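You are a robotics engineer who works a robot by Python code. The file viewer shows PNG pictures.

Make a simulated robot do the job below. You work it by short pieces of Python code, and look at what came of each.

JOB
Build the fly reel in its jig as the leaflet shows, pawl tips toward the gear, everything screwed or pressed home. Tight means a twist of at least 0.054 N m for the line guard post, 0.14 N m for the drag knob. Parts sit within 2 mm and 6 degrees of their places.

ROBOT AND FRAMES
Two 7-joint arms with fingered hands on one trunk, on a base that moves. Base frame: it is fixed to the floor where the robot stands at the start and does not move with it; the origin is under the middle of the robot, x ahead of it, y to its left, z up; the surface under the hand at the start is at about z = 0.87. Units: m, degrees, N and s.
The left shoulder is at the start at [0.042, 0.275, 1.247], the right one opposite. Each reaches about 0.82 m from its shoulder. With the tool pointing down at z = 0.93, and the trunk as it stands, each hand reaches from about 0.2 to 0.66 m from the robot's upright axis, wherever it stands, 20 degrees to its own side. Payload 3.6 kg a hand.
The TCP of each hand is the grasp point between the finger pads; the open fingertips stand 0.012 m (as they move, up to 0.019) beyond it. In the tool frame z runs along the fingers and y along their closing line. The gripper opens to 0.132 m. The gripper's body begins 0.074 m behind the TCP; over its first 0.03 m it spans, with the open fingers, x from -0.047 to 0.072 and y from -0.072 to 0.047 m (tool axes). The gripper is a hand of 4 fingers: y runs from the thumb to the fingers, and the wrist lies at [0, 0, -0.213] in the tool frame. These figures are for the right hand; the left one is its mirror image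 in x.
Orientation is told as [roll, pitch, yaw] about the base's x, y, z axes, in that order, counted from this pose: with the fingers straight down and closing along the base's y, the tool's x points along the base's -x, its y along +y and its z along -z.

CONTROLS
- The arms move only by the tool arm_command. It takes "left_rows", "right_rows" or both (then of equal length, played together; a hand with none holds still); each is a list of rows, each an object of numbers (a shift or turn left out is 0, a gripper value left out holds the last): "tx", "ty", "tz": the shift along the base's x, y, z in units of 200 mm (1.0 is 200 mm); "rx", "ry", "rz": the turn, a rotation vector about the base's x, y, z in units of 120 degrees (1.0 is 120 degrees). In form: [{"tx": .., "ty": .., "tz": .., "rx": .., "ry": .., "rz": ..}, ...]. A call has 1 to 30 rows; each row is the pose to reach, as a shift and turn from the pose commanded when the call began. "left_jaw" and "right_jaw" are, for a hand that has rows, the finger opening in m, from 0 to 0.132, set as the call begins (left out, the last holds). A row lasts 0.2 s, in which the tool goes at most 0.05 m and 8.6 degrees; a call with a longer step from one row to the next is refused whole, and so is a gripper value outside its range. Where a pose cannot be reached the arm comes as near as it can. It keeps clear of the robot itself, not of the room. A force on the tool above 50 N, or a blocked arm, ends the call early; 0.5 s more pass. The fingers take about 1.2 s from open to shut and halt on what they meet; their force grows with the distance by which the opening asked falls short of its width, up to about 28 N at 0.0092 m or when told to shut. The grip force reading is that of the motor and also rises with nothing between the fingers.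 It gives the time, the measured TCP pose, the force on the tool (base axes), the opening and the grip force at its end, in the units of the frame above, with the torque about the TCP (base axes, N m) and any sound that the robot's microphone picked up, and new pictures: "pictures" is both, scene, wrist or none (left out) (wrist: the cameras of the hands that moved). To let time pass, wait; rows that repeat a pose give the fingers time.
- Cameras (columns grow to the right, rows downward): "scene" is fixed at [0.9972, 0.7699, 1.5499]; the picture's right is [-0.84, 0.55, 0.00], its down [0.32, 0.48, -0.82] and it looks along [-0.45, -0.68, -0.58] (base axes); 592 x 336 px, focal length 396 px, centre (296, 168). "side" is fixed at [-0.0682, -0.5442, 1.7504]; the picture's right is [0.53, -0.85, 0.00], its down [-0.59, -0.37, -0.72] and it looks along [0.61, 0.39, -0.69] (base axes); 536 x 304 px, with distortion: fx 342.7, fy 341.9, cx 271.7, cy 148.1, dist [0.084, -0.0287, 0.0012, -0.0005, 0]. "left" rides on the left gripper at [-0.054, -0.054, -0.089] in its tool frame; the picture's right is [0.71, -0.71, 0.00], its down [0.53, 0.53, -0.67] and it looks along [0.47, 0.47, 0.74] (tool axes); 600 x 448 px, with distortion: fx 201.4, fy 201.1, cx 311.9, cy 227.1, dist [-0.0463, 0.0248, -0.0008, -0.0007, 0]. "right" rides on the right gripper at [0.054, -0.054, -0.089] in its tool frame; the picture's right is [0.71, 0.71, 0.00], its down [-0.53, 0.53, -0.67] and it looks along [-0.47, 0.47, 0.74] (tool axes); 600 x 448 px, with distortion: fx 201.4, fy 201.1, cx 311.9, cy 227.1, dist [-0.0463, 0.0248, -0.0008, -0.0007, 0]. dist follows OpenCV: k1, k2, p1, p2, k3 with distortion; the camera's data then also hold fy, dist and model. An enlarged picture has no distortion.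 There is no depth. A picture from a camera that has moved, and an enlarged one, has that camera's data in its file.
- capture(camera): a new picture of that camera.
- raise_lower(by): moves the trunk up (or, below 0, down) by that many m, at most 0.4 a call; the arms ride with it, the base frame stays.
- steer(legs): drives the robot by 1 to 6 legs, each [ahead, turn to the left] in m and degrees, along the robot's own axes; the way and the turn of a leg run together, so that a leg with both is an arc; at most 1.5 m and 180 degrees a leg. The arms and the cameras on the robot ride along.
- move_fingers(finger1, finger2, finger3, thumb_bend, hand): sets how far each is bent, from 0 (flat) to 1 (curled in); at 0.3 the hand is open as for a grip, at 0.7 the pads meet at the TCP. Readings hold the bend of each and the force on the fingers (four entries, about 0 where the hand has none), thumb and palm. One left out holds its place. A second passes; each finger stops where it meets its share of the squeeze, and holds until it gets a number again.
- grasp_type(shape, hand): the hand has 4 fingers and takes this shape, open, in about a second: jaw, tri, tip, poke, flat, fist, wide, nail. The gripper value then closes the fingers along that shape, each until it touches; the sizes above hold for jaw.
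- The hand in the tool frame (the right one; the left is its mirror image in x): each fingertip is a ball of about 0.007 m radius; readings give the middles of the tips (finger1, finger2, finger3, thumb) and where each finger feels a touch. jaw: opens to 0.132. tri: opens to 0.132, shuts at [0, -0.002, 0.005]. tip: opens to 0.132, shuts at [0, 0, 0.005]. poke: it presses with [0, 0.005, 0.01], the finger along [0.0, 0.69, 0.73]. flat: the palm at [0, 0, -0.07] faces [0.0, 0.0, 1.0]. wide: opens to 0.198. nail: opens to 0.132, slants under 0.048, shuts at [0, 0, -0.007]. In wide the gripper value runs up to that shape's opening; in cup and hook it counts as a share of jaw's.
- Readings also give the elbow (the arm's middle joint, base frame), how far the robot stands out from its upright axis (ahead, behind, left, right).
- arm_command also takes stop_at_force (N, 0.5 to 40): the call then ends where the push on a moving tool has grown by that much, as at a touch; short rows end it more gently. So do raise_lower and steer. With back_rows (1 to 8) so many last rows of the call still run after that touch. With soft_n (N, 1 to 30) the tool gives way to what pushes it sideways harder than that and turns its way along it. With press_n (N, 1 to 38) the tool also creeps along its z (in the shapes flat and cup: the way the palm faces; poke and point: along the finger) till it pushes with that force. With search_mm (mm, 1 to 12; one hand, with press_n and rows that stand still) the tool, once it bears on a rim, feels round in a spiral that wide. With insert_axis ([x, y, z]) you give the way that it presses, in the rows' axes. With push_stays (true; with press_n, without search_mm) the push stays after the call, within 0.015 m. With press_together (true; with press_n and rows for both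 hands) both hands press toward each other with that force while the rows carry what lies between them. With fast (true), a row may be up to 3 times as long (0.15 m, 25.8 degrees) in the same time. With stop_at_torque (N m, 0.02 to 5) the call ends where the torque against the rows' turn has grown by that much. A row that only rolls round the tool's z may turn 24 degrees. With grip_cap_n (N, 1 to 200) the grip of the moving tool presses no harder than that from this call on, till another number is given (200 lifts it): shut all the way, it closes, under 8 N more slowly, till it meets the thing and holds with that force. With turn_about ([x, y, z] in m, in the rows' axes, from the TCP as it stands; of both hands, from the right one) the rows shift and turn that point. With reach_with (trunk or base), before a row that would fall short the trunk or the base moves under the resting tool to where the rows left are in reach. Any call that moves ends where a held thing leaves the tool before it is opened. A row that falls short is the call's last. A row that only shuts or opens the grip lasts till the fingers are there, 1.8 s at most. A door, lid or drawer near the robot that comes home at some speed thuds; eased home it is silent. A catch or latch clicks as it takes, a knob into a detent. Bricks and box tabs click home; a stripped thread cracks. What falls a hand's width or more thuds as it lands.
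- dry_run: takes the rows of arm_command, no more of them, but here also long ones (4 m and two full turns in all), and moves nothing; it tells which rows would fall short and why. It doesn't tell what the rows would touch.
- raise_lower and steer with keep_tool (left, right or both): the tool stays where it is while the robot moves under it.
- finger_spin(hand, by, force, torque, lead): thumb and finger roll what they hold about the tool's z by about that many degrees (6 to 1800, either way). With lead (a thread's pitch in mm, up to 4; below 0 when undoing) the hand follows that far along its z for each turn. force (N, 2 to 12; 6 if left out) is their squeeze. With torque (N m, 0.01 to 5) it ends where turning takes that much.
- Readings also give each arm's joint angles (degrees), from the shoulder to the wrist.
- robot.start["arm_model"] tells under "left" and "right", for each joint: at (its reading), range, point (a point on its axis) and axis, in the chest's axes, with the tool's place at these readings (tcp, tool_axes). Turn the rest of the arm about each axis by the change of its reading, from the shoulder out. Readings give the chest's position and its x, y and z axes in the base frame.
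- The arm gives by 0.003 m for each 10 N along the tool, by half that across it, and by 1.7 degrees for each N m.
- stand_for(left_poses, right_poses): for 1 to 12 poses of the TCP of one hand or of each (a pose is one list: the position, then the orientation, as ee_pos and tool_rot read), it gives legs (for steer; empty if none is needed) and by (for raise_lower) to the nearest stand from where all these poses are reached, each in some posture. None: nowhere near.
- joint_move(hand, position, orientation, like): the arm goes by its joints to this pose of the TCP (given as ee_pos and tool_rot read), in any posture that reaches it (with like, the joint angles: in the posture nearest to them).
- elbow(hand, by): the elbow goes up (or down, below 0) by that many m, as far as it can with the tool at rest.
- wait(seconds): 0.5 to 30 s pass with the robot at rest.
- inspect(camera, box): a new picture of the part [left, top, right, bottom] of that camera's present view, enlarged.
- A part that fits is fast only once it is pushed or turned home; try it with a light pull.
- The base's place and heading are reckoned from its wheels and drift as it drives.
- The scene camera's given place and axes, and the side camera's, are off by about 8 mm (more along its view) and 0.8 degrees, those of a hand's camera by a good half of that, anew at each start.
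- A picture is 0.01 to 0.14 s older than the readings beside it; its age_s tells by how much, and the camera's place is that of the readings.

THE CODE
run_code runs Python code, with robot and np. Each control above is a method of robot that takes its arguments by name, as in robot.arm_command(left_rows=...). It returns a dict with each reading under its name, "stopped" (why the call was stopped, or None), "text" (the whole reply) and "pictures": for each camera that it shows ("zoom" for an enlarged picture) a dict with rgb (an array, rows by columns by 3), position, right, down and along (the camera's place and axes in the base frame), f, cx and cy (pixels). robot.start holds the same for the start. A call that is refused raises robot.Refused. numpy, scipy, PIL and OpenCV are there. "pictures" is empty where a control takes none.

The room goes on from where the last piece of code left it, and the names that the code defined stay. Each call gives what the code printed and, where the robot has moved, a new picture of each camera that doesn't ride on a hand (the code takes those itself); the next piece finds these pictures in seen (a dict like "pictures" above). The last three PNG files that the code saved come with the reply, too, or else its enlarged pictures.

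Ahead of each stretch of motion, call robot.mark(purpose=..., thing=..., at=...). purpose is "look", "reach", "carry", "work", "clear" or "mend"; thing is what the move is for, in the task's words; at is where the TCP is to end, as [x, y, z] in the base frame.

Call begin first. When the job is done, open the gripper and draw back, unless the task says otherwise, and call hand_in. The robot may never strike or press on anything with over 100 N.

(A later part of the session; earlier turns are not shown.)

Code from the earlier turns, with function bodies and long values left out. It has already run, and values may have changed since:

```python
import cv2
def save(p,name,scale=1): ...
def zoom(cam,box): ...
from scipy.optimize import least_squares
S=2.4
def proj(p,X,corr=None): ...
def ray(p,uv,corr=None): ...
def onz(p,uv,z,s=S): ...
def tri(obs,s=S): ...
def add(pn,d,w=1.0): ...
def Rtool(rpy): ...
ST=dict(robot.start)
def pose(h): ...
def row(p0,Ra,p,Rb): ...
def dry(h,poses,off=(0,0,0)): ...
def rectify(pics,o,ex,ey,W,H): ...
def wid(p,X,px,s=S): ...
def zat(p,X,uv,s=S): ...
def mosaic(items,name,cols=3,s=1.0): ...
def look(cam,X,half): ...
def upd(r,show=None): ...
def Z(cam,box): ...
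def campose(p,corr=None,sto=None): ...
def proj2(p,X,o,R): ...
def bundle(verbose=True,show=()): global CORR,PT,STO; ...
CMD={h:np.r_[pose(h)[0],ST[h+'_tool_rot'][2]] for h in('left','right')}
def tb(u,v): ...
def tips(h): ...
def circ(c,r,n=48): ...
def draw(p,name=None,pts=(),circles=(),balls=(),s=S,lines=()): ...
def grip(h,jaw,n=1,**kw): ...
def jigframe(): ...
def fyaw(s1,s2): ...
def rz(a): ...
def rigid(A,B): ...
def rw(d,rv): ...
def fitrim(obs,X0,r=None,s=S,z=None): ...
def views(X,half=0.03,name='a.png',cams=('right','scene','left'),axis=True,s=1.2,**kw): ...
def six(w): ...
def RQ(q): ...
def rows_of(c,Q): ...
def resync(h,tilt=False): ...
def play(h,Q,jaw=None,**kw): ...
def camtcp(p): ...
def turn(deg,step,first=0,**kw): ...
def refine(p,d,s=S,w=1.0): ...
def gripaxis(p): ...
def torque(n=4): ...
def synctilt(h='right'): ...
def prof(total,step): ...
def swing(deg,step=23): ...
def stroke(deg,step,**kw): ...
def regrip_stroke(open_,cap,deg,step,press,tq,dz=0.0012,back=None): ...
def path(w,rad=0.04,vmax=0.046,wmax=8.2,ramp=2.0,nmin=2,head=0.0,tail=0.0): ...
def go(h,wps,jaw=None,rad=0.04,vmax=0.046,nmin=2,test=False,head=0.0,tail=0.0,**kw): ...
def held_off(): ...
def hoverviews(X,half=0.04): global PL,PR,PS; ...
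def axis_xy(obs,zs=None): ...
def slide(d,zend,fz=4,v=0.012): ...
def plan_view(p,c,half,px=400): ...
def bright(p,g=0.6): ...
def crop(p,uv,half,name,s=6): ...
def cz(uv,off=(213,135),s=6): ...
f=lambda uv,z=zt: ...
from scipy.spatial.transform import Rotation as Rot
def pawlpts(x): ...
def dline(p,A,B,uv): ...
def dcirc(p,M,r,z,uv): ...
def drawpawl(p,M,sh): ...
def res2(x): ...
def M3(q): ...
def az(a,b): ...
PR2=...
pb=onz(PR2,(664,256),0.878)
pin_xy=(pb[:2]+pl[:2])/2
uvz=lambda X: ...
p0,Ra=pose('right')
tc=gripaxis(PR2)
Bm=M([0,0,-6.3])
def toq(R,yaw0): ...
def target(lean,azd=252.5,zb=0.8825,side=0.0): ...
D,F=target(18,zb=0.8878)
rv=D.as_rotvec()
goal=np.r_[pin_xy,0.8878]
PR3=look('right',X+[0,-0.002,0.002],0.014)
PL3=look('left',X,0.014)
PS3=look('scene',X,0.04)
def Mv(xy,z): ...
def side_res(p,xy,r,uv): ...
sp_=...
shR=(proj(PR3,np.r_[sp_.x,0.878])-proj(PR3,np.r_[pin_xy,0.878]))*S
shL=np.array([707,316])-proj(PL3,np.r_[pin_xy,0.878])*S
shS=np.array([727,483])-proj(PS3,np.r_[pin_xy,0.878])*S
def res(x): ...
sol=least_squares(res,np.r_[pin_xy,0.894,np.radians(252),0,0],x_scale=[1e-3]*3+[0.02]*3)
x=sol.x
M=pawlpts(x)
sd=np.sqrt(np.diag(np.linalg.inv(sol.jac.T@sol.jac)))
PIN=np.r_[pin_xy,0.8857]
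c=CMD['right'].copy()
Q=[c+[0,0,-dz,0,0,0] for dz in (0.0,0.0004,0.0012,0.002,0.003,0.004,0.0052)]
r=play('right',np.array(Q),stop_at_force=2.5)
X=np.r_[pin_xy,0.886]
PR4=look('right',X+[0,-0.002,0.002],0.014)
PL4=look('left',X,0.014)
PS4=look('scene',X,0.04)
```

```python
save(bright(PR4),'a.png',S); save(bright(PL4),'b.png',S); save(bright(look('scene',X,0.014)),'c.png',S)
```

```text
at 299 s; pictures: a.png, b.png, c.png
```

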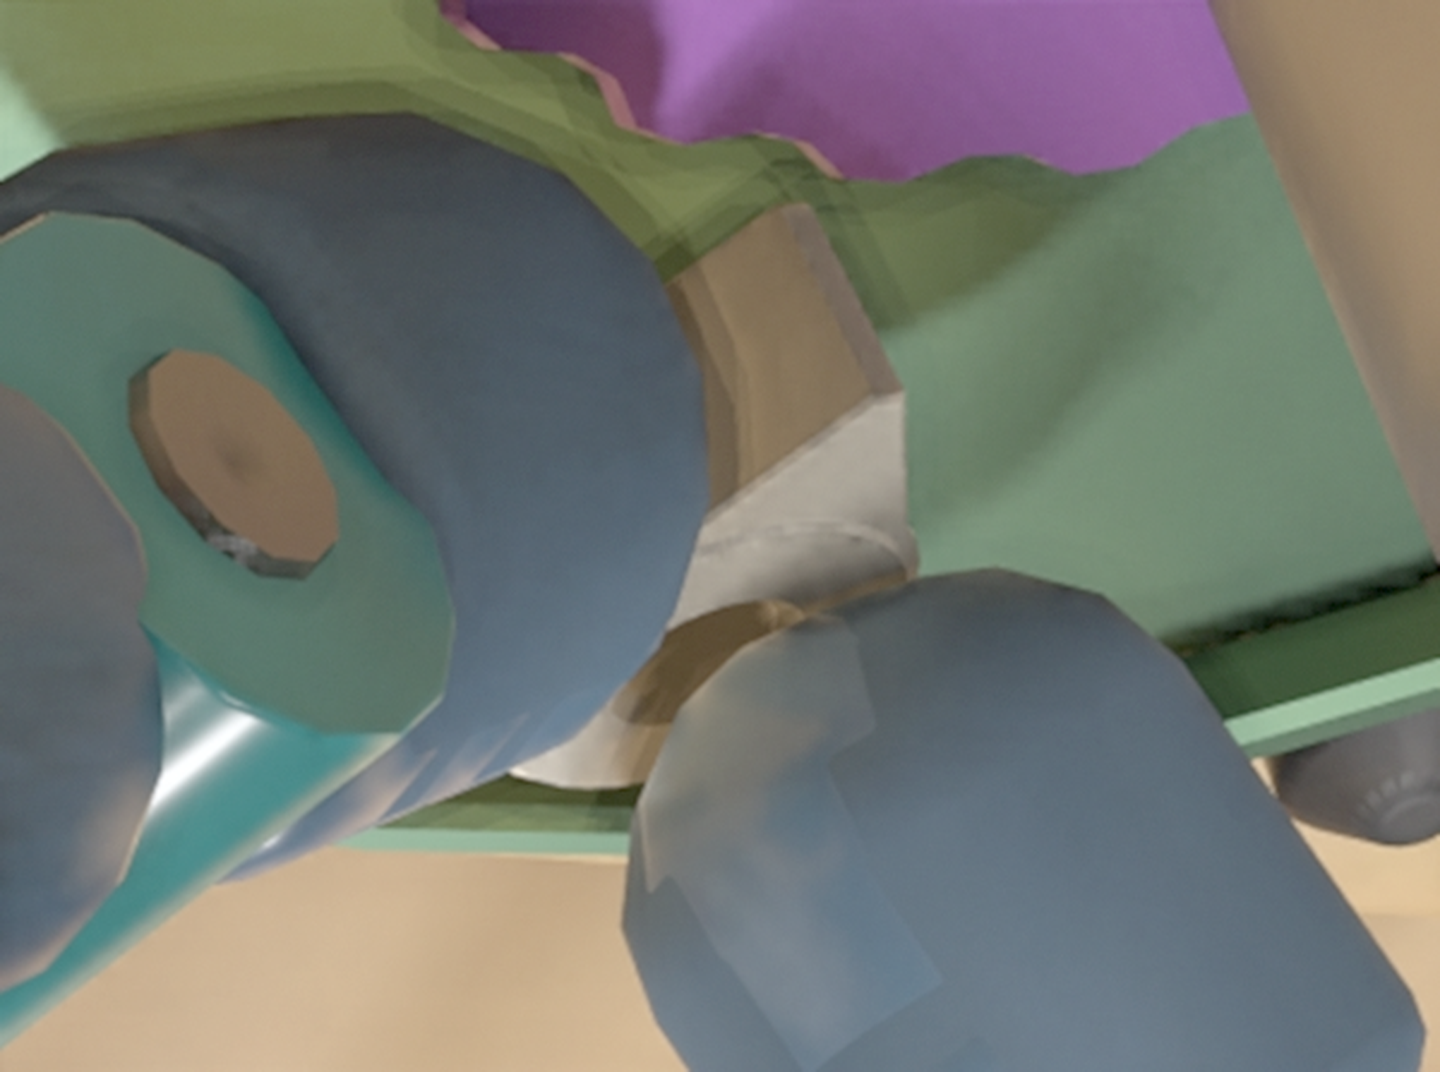

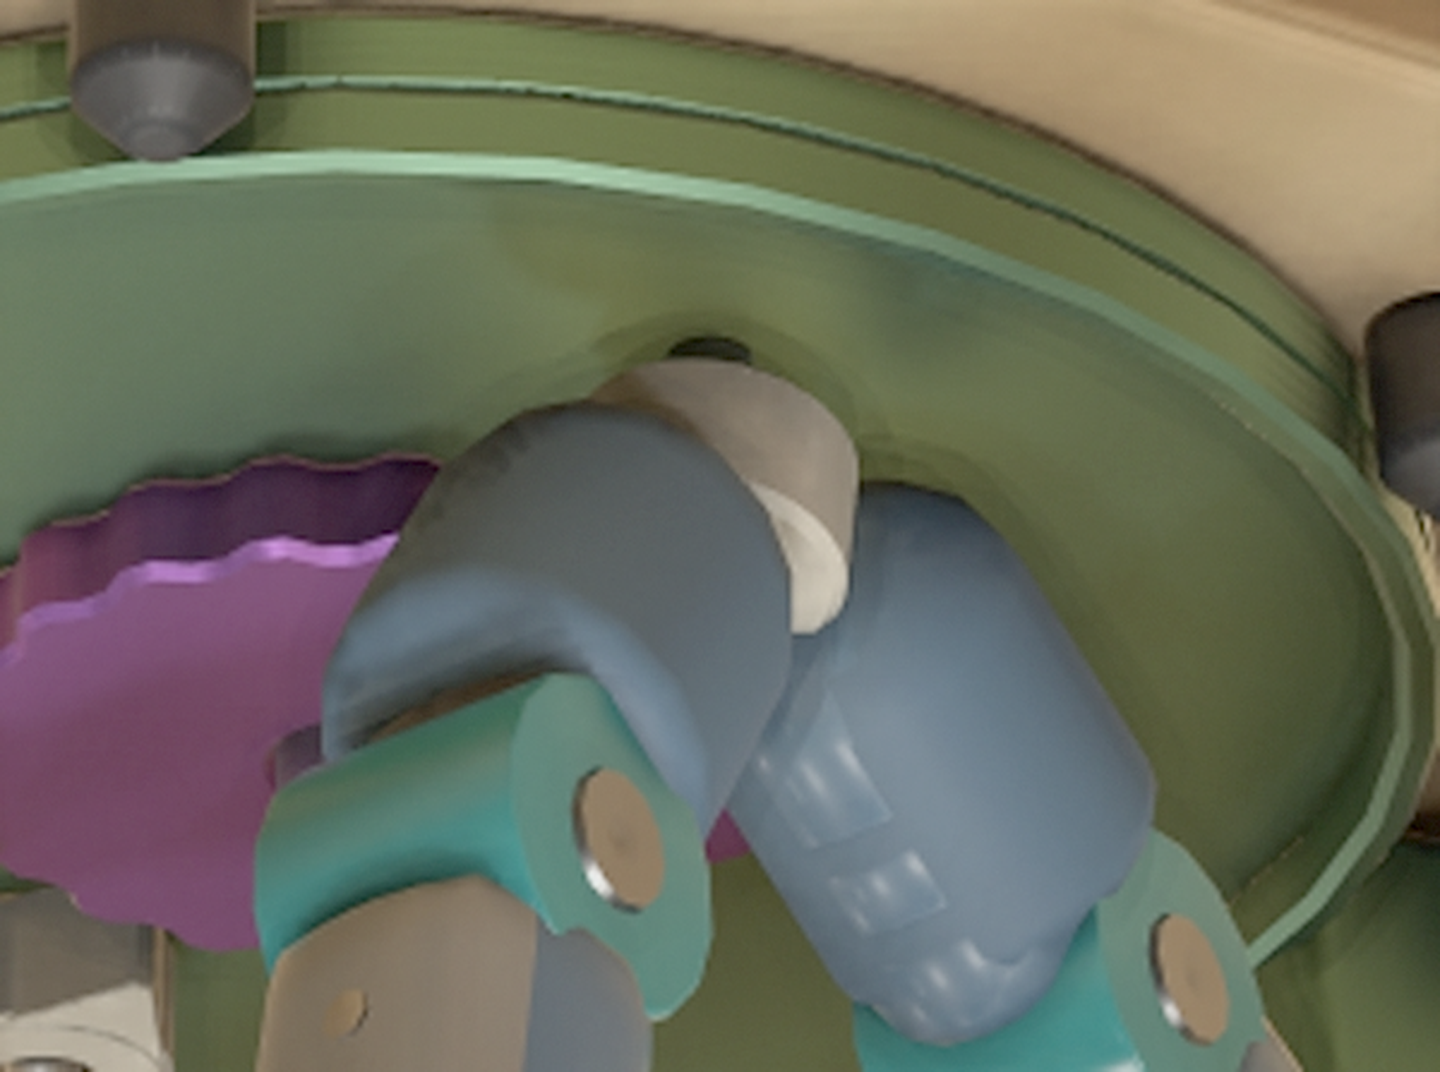

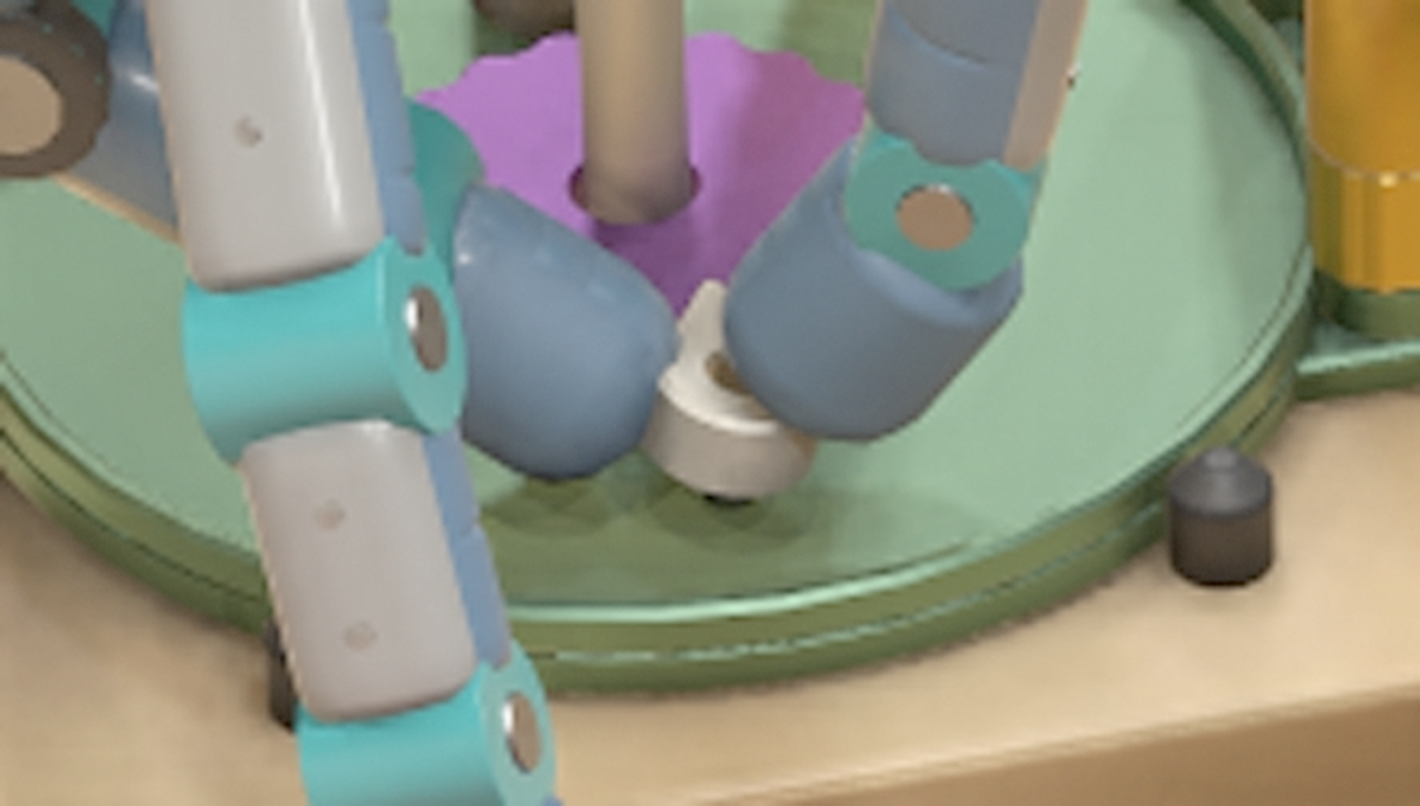

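```python
robot.mark(purpose='clear',thing='pawl',at=[0.561,-0.023,0.905])
print(ST['right_bend'])
r=upd(robot.move_fingers(finger2=0.63,hand='right'),'right'); print(r['right_fingertips'],r['right_bend'])
PR4=look('right',X+[0,-0.004,0.0],0.018); PL4=look('left',X,0.014); PS4=look('scene',X,0.014)
save(bright(PS4),'a.png',S); mosaic([draw(bright(PL4),s=1.4),draw(bright(PR4),s=1.4)],'b.png',2)
```

```text
[0.27, 0.7, 0.27, 0.67]
t 300.0 stop: None | pos [0.5585, -0.021, 0.8941] rot [17.9, 0.1, 49.7] F [0.6, -1.0, 0.7] T [-0.02, 0.0, 0.0] gap 0.061 grip 0.2 ff [0.0, 0.0, 0.0, 0.1, 1.2, 0.0]
   > left_mean force: [0.0, -0.17, 0.09]
   > right_mean force: [0.51, -0.69, 0.16]
   > right_touch: [-, -, -, [0.0001, -0.0037, 0.006]]
[[0.0763, 0.0001, 0.0039], [-0.0004, 0.0139, 0.003], [-0.0752, -0.0002, 0.0029], [0.0, -0.0088, 0.0029]] [0.27, 0.67, 0.27, 0.67]
at 300 s; pictures: scene, side, a.png, b.png
```

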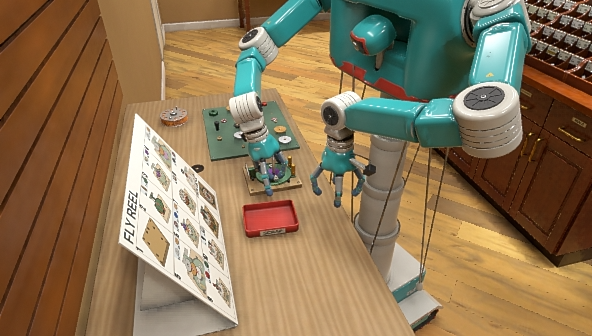

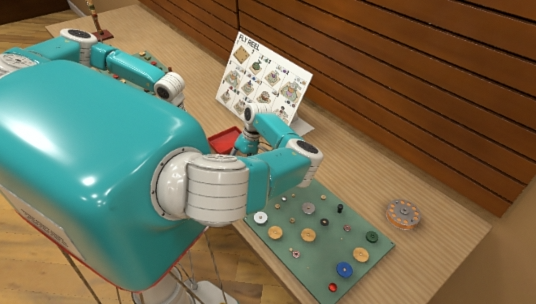

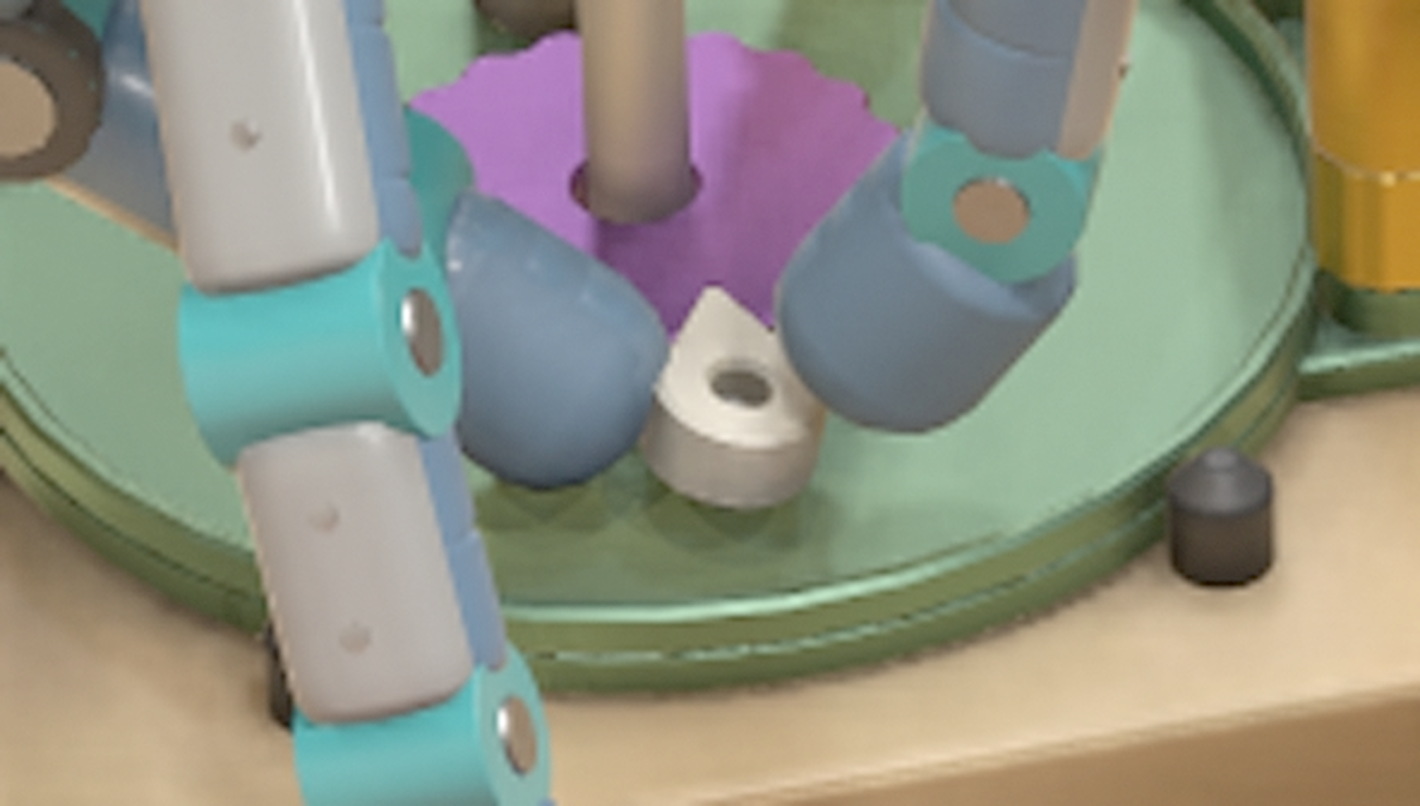

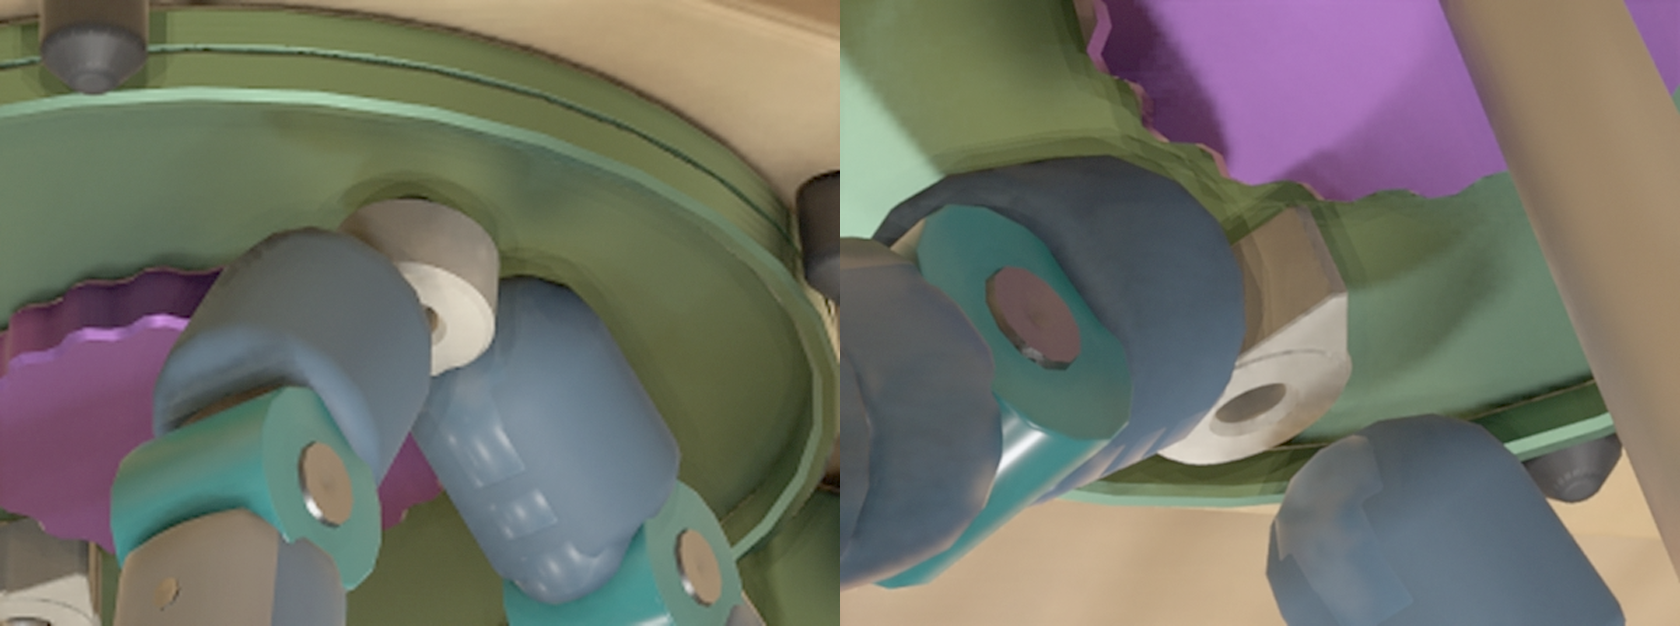

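```python
c=CMD['right'].copy(); e=np.array([np.cos(np.radians(325)),np.sin(np.radians(325)),0])
Q=[c+np.r_[e*a+[0,0,b],0,0,0] for a,b in ((0.001,0.0003),(0.002,0.001),(0.003,0.003),(0.0035,0.007),(0.0035,0.012))]
r=play('right',np.array(Q),stop_at_force=4)
print(r['right_fingertips'])
PR4=look('right',X+[-0.003,-0.012,0.0],0.03); PL4=look('left',X,0.014); PS4=look('scene',X+[-0.003,-0.012,0.0],0.014)
save(bright(PS4),'a.png',S); save(bright(PR4),'b.png',S); save(bright(PL4),'c.png',1.4)
```

```text
t 301.5 stop: None | pos [0.5609, -0.0236, 0.9061] rot [17.9, 0.1, 49.7] F [0.3, -0.8, 0.7] T [0.02, 0.01, 0.02] gap 0.061 grip 0.2 ff [0.0, 0.1, 0.0, 0.0, 0.0, 0.1]
   > right joints allow a turn about the tool's z of: [90.0, -270.0]
   meas-cmd mm [ 0.1 -0.6 -1.8] q [57.5, 16.6, -66.0, 69.5, -102.7, 80.1, 97.9]
[[0.0763, 0.0001, 0.0039], [0.0004, 0.0177, 0.0052], [-0.0752, -0.0002, 0.0029], [-0.0001, -0.0076, 0.0034]]
at 301 s; pictures: scene, side, a.png, b.png, c.png
```

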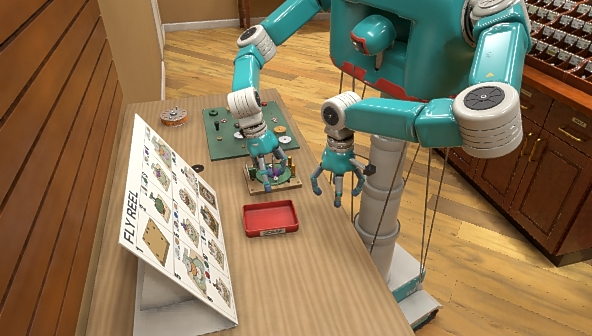

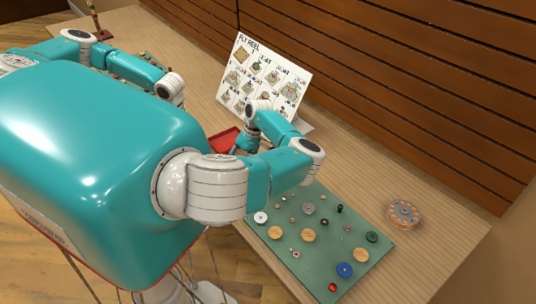

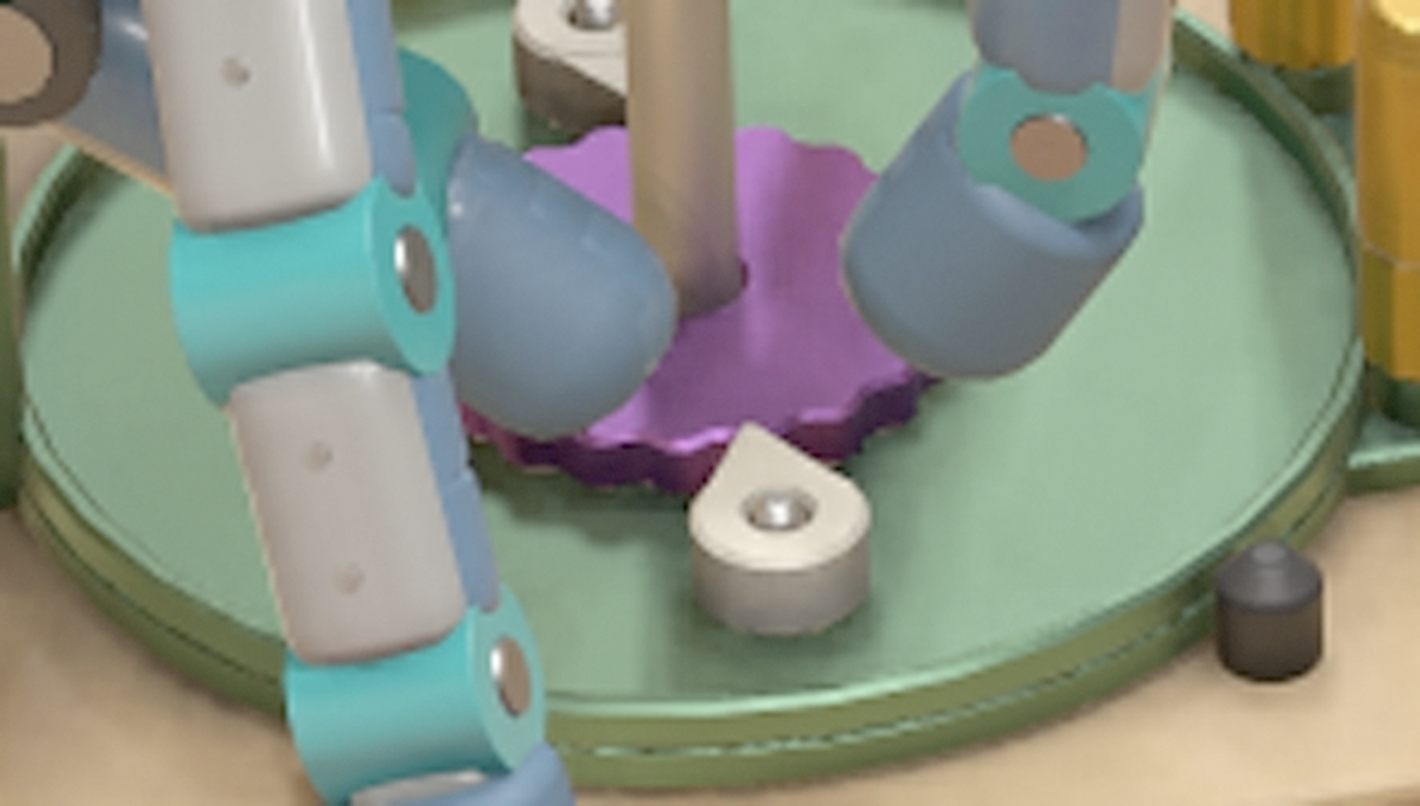

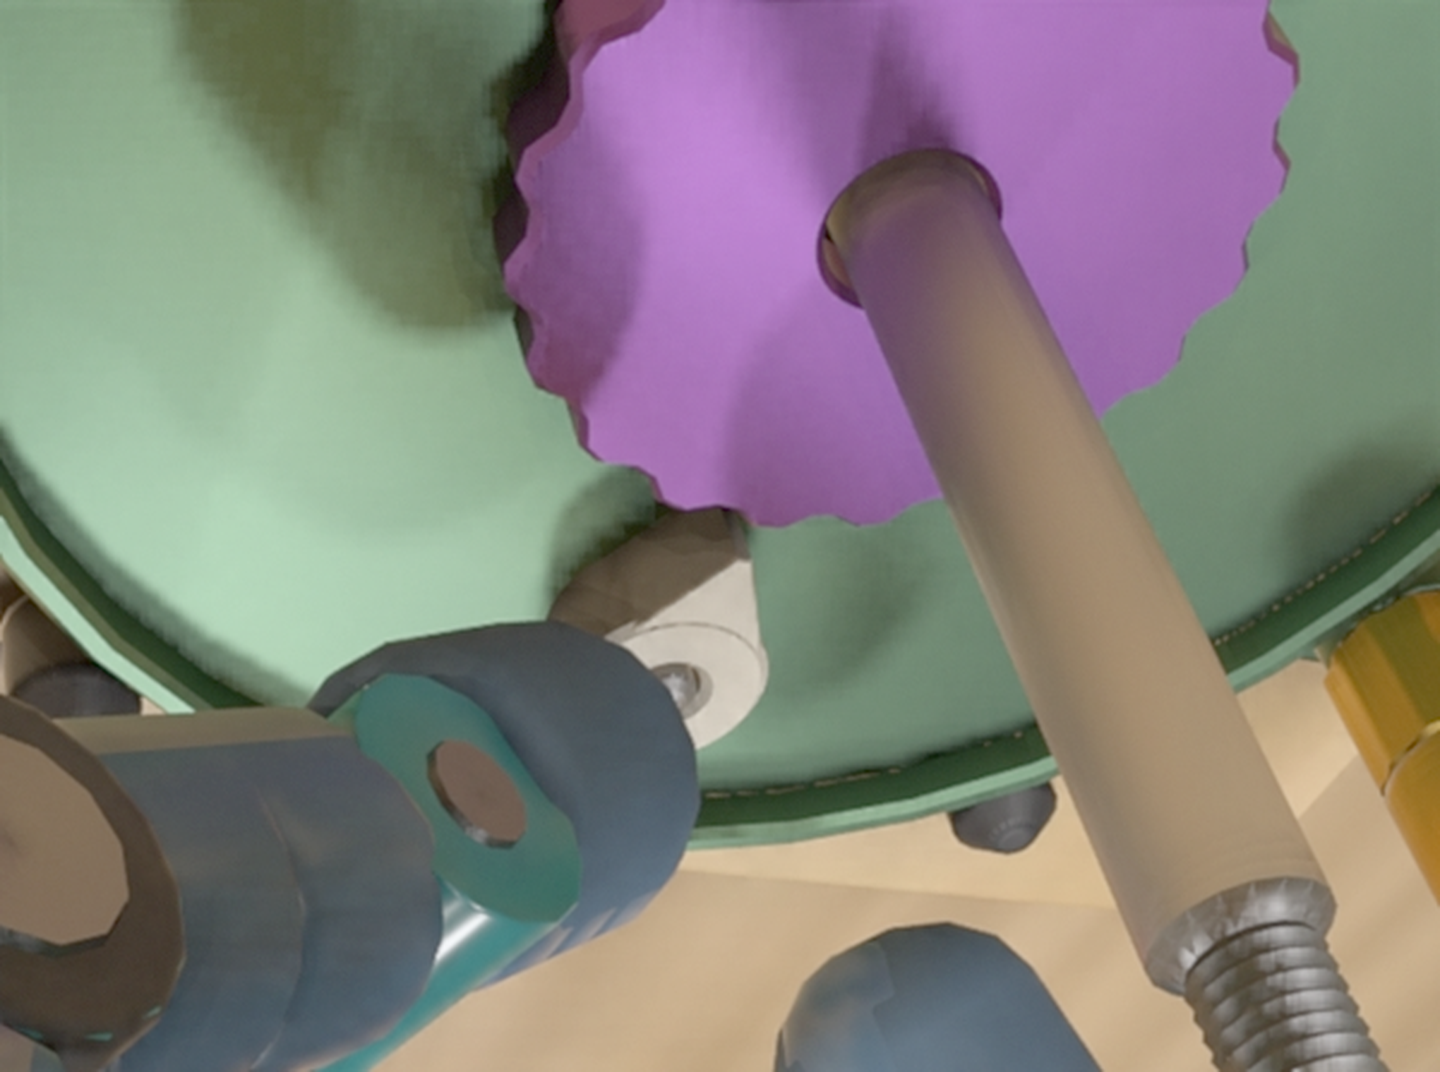

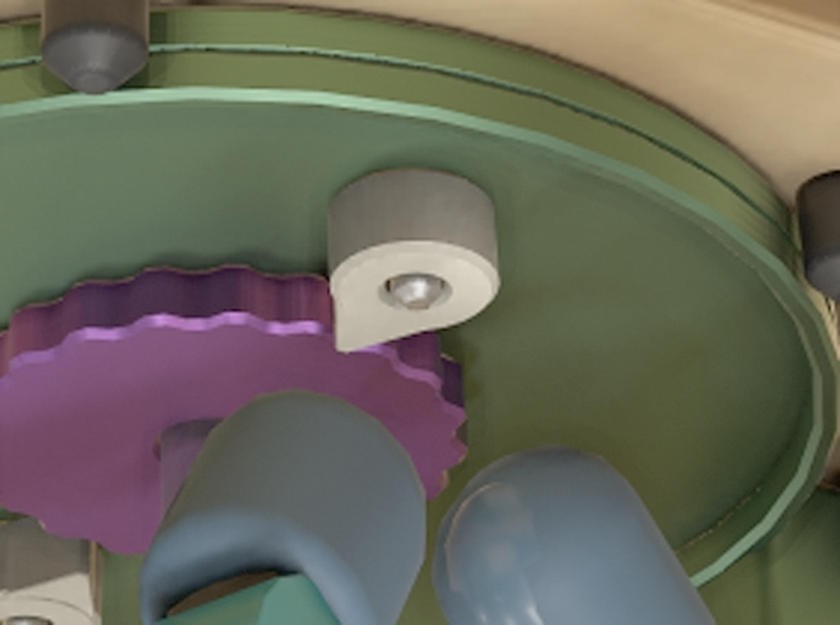

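```python
for p,hh,tt,ss,s in ((PS4,(779,511),(750,424),(685,272),S),(PR4,(673,690),(743,562),(910,228),S),(PL4,(415,291),(343,350),(207,445),1.4)):
    h=onz(p,hh,0.8845,s); t=onz(p,tt,0.8845,s); s_=onz(p,ss,0.883,s)
    print(p['cam'],h,round(az(h,t),1),round(az(h,s_),1),np.linalg.norm((t-h)[:2]).round(4),np.linalg.norm((s_-h)[:2]).round(4))
print(np.degrees(np.arctan2(*(PT['n_pw2']-PT['n_pw1'])[1::-1]))%360)
```

```text
scene [ 0.5562 -0.0183  0.8845] 250.7 251.9 0.011 0.033
right [ 0.5555 -0.0169  0.8845] 253.4 253.2 0.0109 0.0334
left [ 0.5573 -0.0185  0.8845] 250.2 250.4 0.0106 0.0319
252.3283171809026
at 301 s; pictures: none, as the robot has not moved
```

```python
c=CMD['right'].copy()
r=go('right',[[c[0]+0.001,c[1]-0.001,0.935,c[3],c[4]*0.8,c[5]*0.8],[c[0]-0.005,c[1]-0.012,0.978,c[3]+5,0,0]],head=0.008)
X=PT['cork1']
robot.mark(purpose='reach',thing='cork washer',at=[X[0],X[1],0.884])
r=upd(robot.grasp_type(shape='jaw',hand='right'),'right')
r=go('right',[[X[0]+0.01,X[1]+0.015,0.95,118],[X[0],X[1],0.92,118],[X[0],X[1],0.896,118]],jaw=0.056,rad=0.025,tail=0.004,grip_cap_n=200)
print(r['right_fingertips'])
PR=look('right',X,0.04); PS=look('scene',X,0.04)
save(bright(PR,0.8),'a.png',S); save(bright(PS,0.8),'b.png',S)
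```

```text
t 302.8 stop: None | pos [0.5562, -0.0349, 0.9764] rot [0.3, 0.3, 54.7] F [-0.4, 0.5, 1.0] T [-0.02, 0.0, -0.02] gap 0.061 grip 0.1 ff [0.1, 0.1, 0.0, 0.0, 0.1, 0.0]
   > right joints allow a turn about the tool's z of: [80.0, -290.0]
   meas-cmd mm [ 0.4  0.1 -1.6] q [65.8, 21.3, -70.7, 89.4, -111.6, 89.0, 113.2]
t 303.7 stop: None | pos [0.5563, -0.0346, 0.9764] rot [0.4, 0.2, 54.7] F [-0.3, -0.4, 0.5] T [-0.02, -0.01, 0.02] gap 0.1307 grip 0.0 ff [0.1, 0.1, 0.0, 0.1, 0.1, 0.0]
t 306.8 stop: None | pos [0.399, -0.2578, 0.8935] rot [0.0, 0.2, 118.1] F [1.1, 0.2, -0.4] T [0.02, -0.03, -0.02] gap 0.0552 grip 0.0 ff [0.0, 0.0, 0.0, 0.0, 0.0, 0.1]
   > right joints allow a turn about the tool's z of: [170.0, -270.0]
   meas-cmd mm [-0.5  0.5 -2.5] q [47.6, 62.2, -88.3, 130.4, -130.0, 70.8, 57.4]
[[0.0334, 0.0001, 0.0051], [0.0002, 0.0339, 0.0048], [-0.0354, -0.0005, 0.0053], [-0.001, -0.0346, 0.0057]]
at 307 s; pictures: scene, side, a.png, b.png
```

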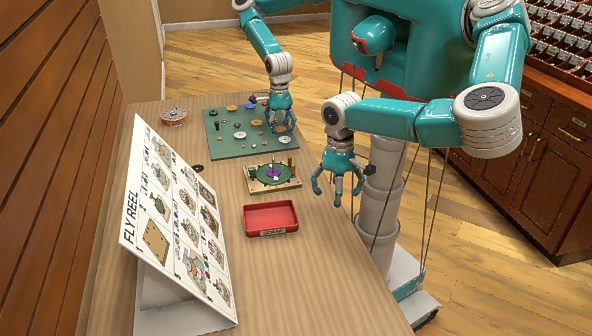

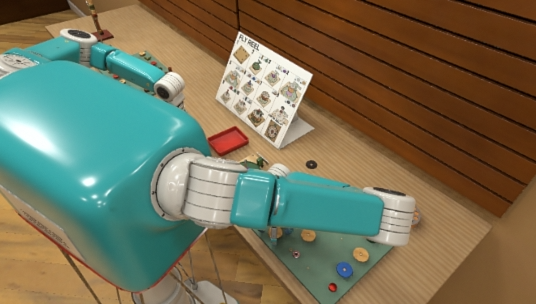

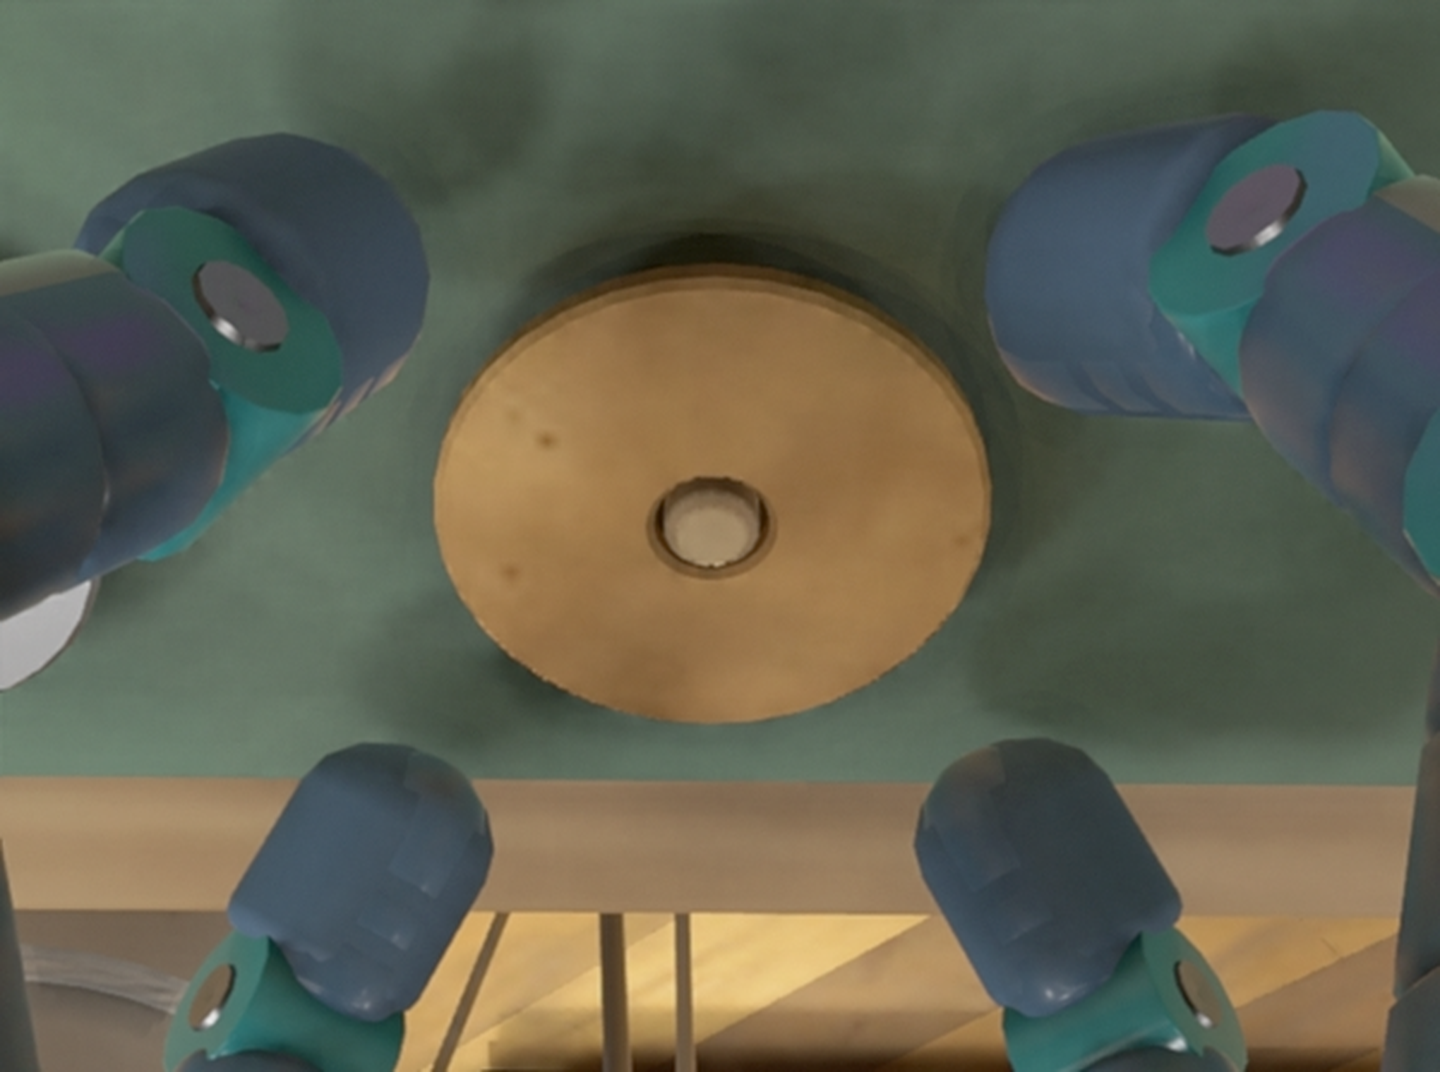

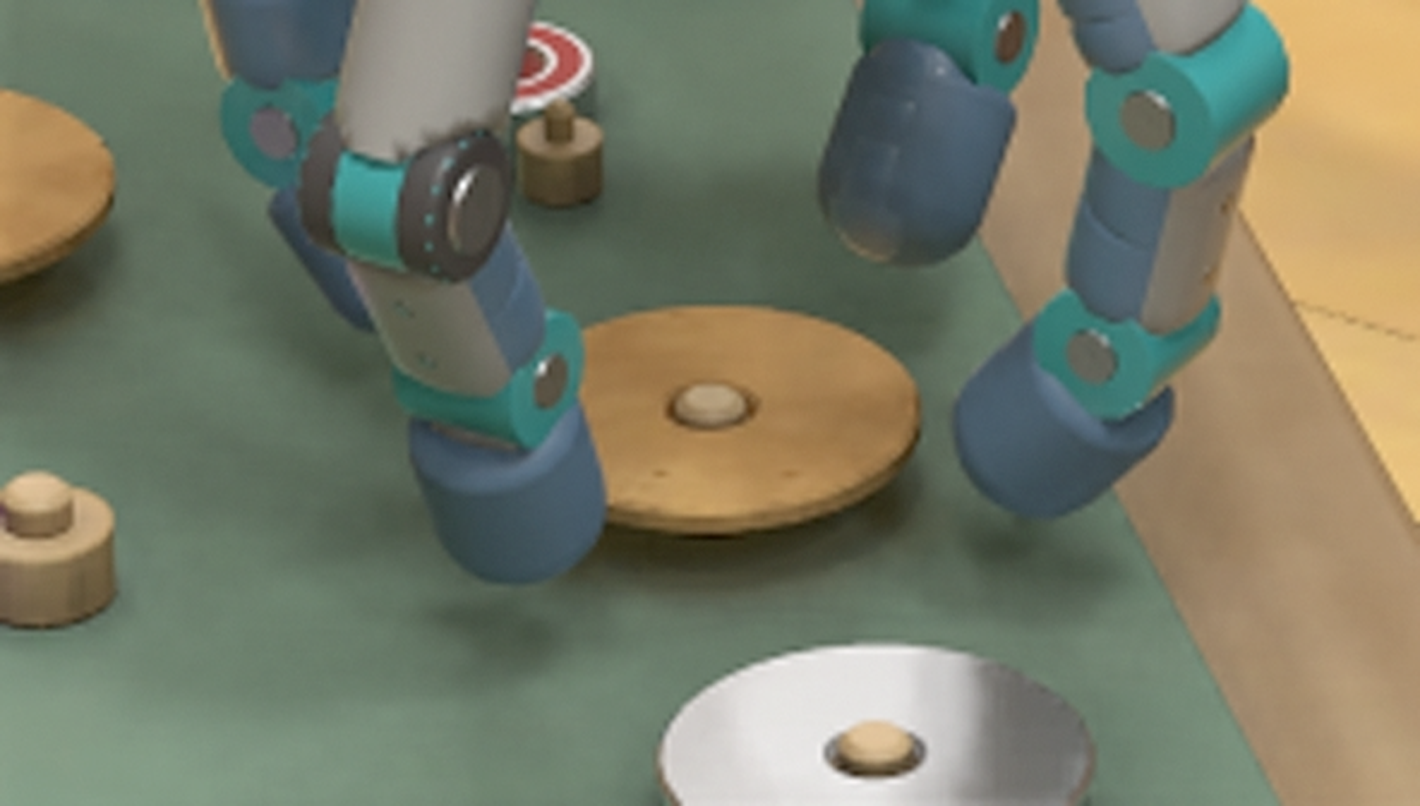

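```python
h=tri([(PR,(712,527)),(PS,(712,409))]); tc=gripaxis(PR); print(h,tc,onz(PR,(712,527),0.880))
print('r',np.linalg.norm(onz(PR,(434,497),h[2]-0.0005)-onz(PR,(991,497),h[2]-0.0005))/2, 'bottom edge z',zat(PR,onz(PR,(712,277),h[2]-0.0005),(712,262)))
def down_to(d,zend,fz=2.5):
    c=CMD['right'].copy(); c[:2]+=d; z0=ST['right_ee_pos'][2]
    n=max(3,int(np.ceil((c[2]-zend)/0.0035))+1); k=np.linspace(0,1,n+1)[1:]; k=1-(1-k)**1.5
    return play('right',np.array([np.r_[c[:2],c[2]+(zend-c[2])*a,c[3:]] for a in k]),stop_at_force=fz)
d=h[:2]-tc[:2]; print('d',d)
r=down_to(d,0.8862)
print(gripaxis(look('right',X,0.04)))
```

```text
[ 0.3997 -0.258   0.8806] [ 0.3998 -0.258   0.894 ] [ 0.3996 -0.2579  0.88  ]
r 0.020880301449295875 bottom edge z 0.8780182266750955
d [-0.0002  0.    ]
t 308.1 stop: None | pos [0.3998, -0.2577, 0.8844] rot [0.0, 0.2, 118.1] F [-0.3, 0.2, 0.2] T [0.0, 0.02, 0.01] gap 0.0552 grip 0.1 ff [0.0, 0.1, 0.1, 0.1, 0.0, 0.0]
   > right joints allow a turn about the tool's z of: [170.0, -270.0]
   meas-cmd mm [ 0.5  0.6 -1.8] q [46.7, 61.3, -88.6, 128.7, -131.1, 70.0, 57.0]
[ 0.4003 -0.258   0.8831]
at 308 s; pictures: scene, side, 591_zoom.png
```

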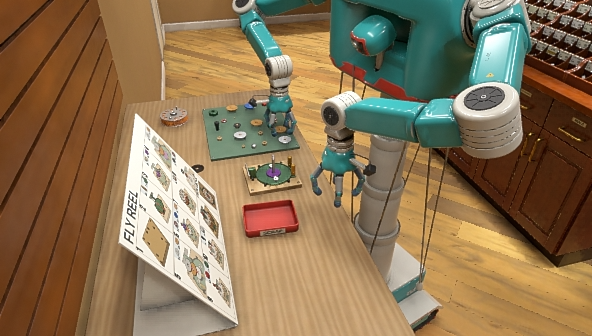

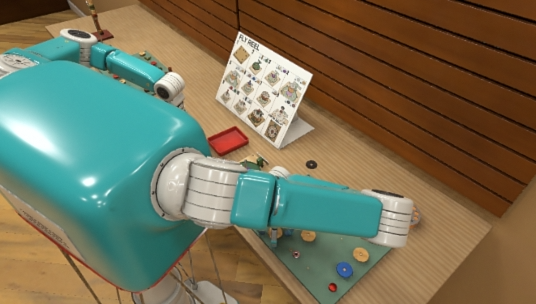

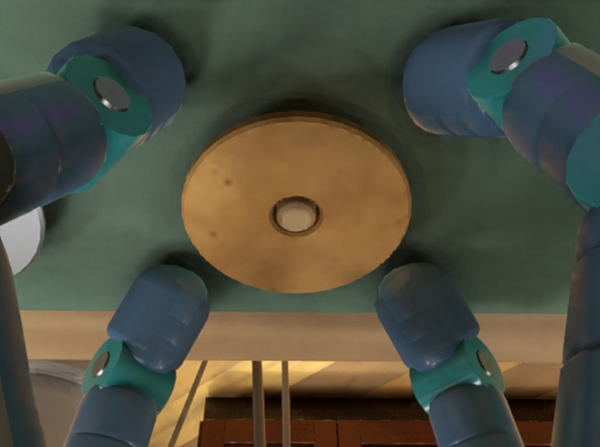

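```python
r=grip('right',0.030,grip_cap_n=9)
PR=look('right',X,0.035); PS=look('scene',X,0.03)
mosaic([draw(bright(PR,0.8),s=1.4),draw(bright(PS,0.8),s=1.4)],'b.png',2)
```

```text
t 309.0 stop: None | pos [0.3997, -0.2577, 0.8844] rot [0.0, 0.2, 118.1] F [-0.2, -0.9, -0.8] T [-0.03, 0.01, -0.04] gap 0.038 grip 9.4 ff [7.3, 7.7, 6.8, 0.0, 6.5, 0.0]
   > left_mean force: [-0.13, -0.12, -0.36]
   > right_mean force: [-0.04, 0.15, 0.21]
   > right_touch: [[0.0211, 0.0007, 0.0033], [0.0009, 0.0213, 0.0052], [-0.0206, -0.0004, 0.0052], [-0.0011, -0.0204, 0.0029]]
   > right joints allow a turn about the tool's z of: [170.0, -270.0]
   tips mm [[25.0, -0.2, 5.4], [0.2, 25.7, 4.5], [-24.9, 0.1, 4.8], [-0.6, -23.8, 5.3]]
at 309 s; pictures: scene, side, b.png
```

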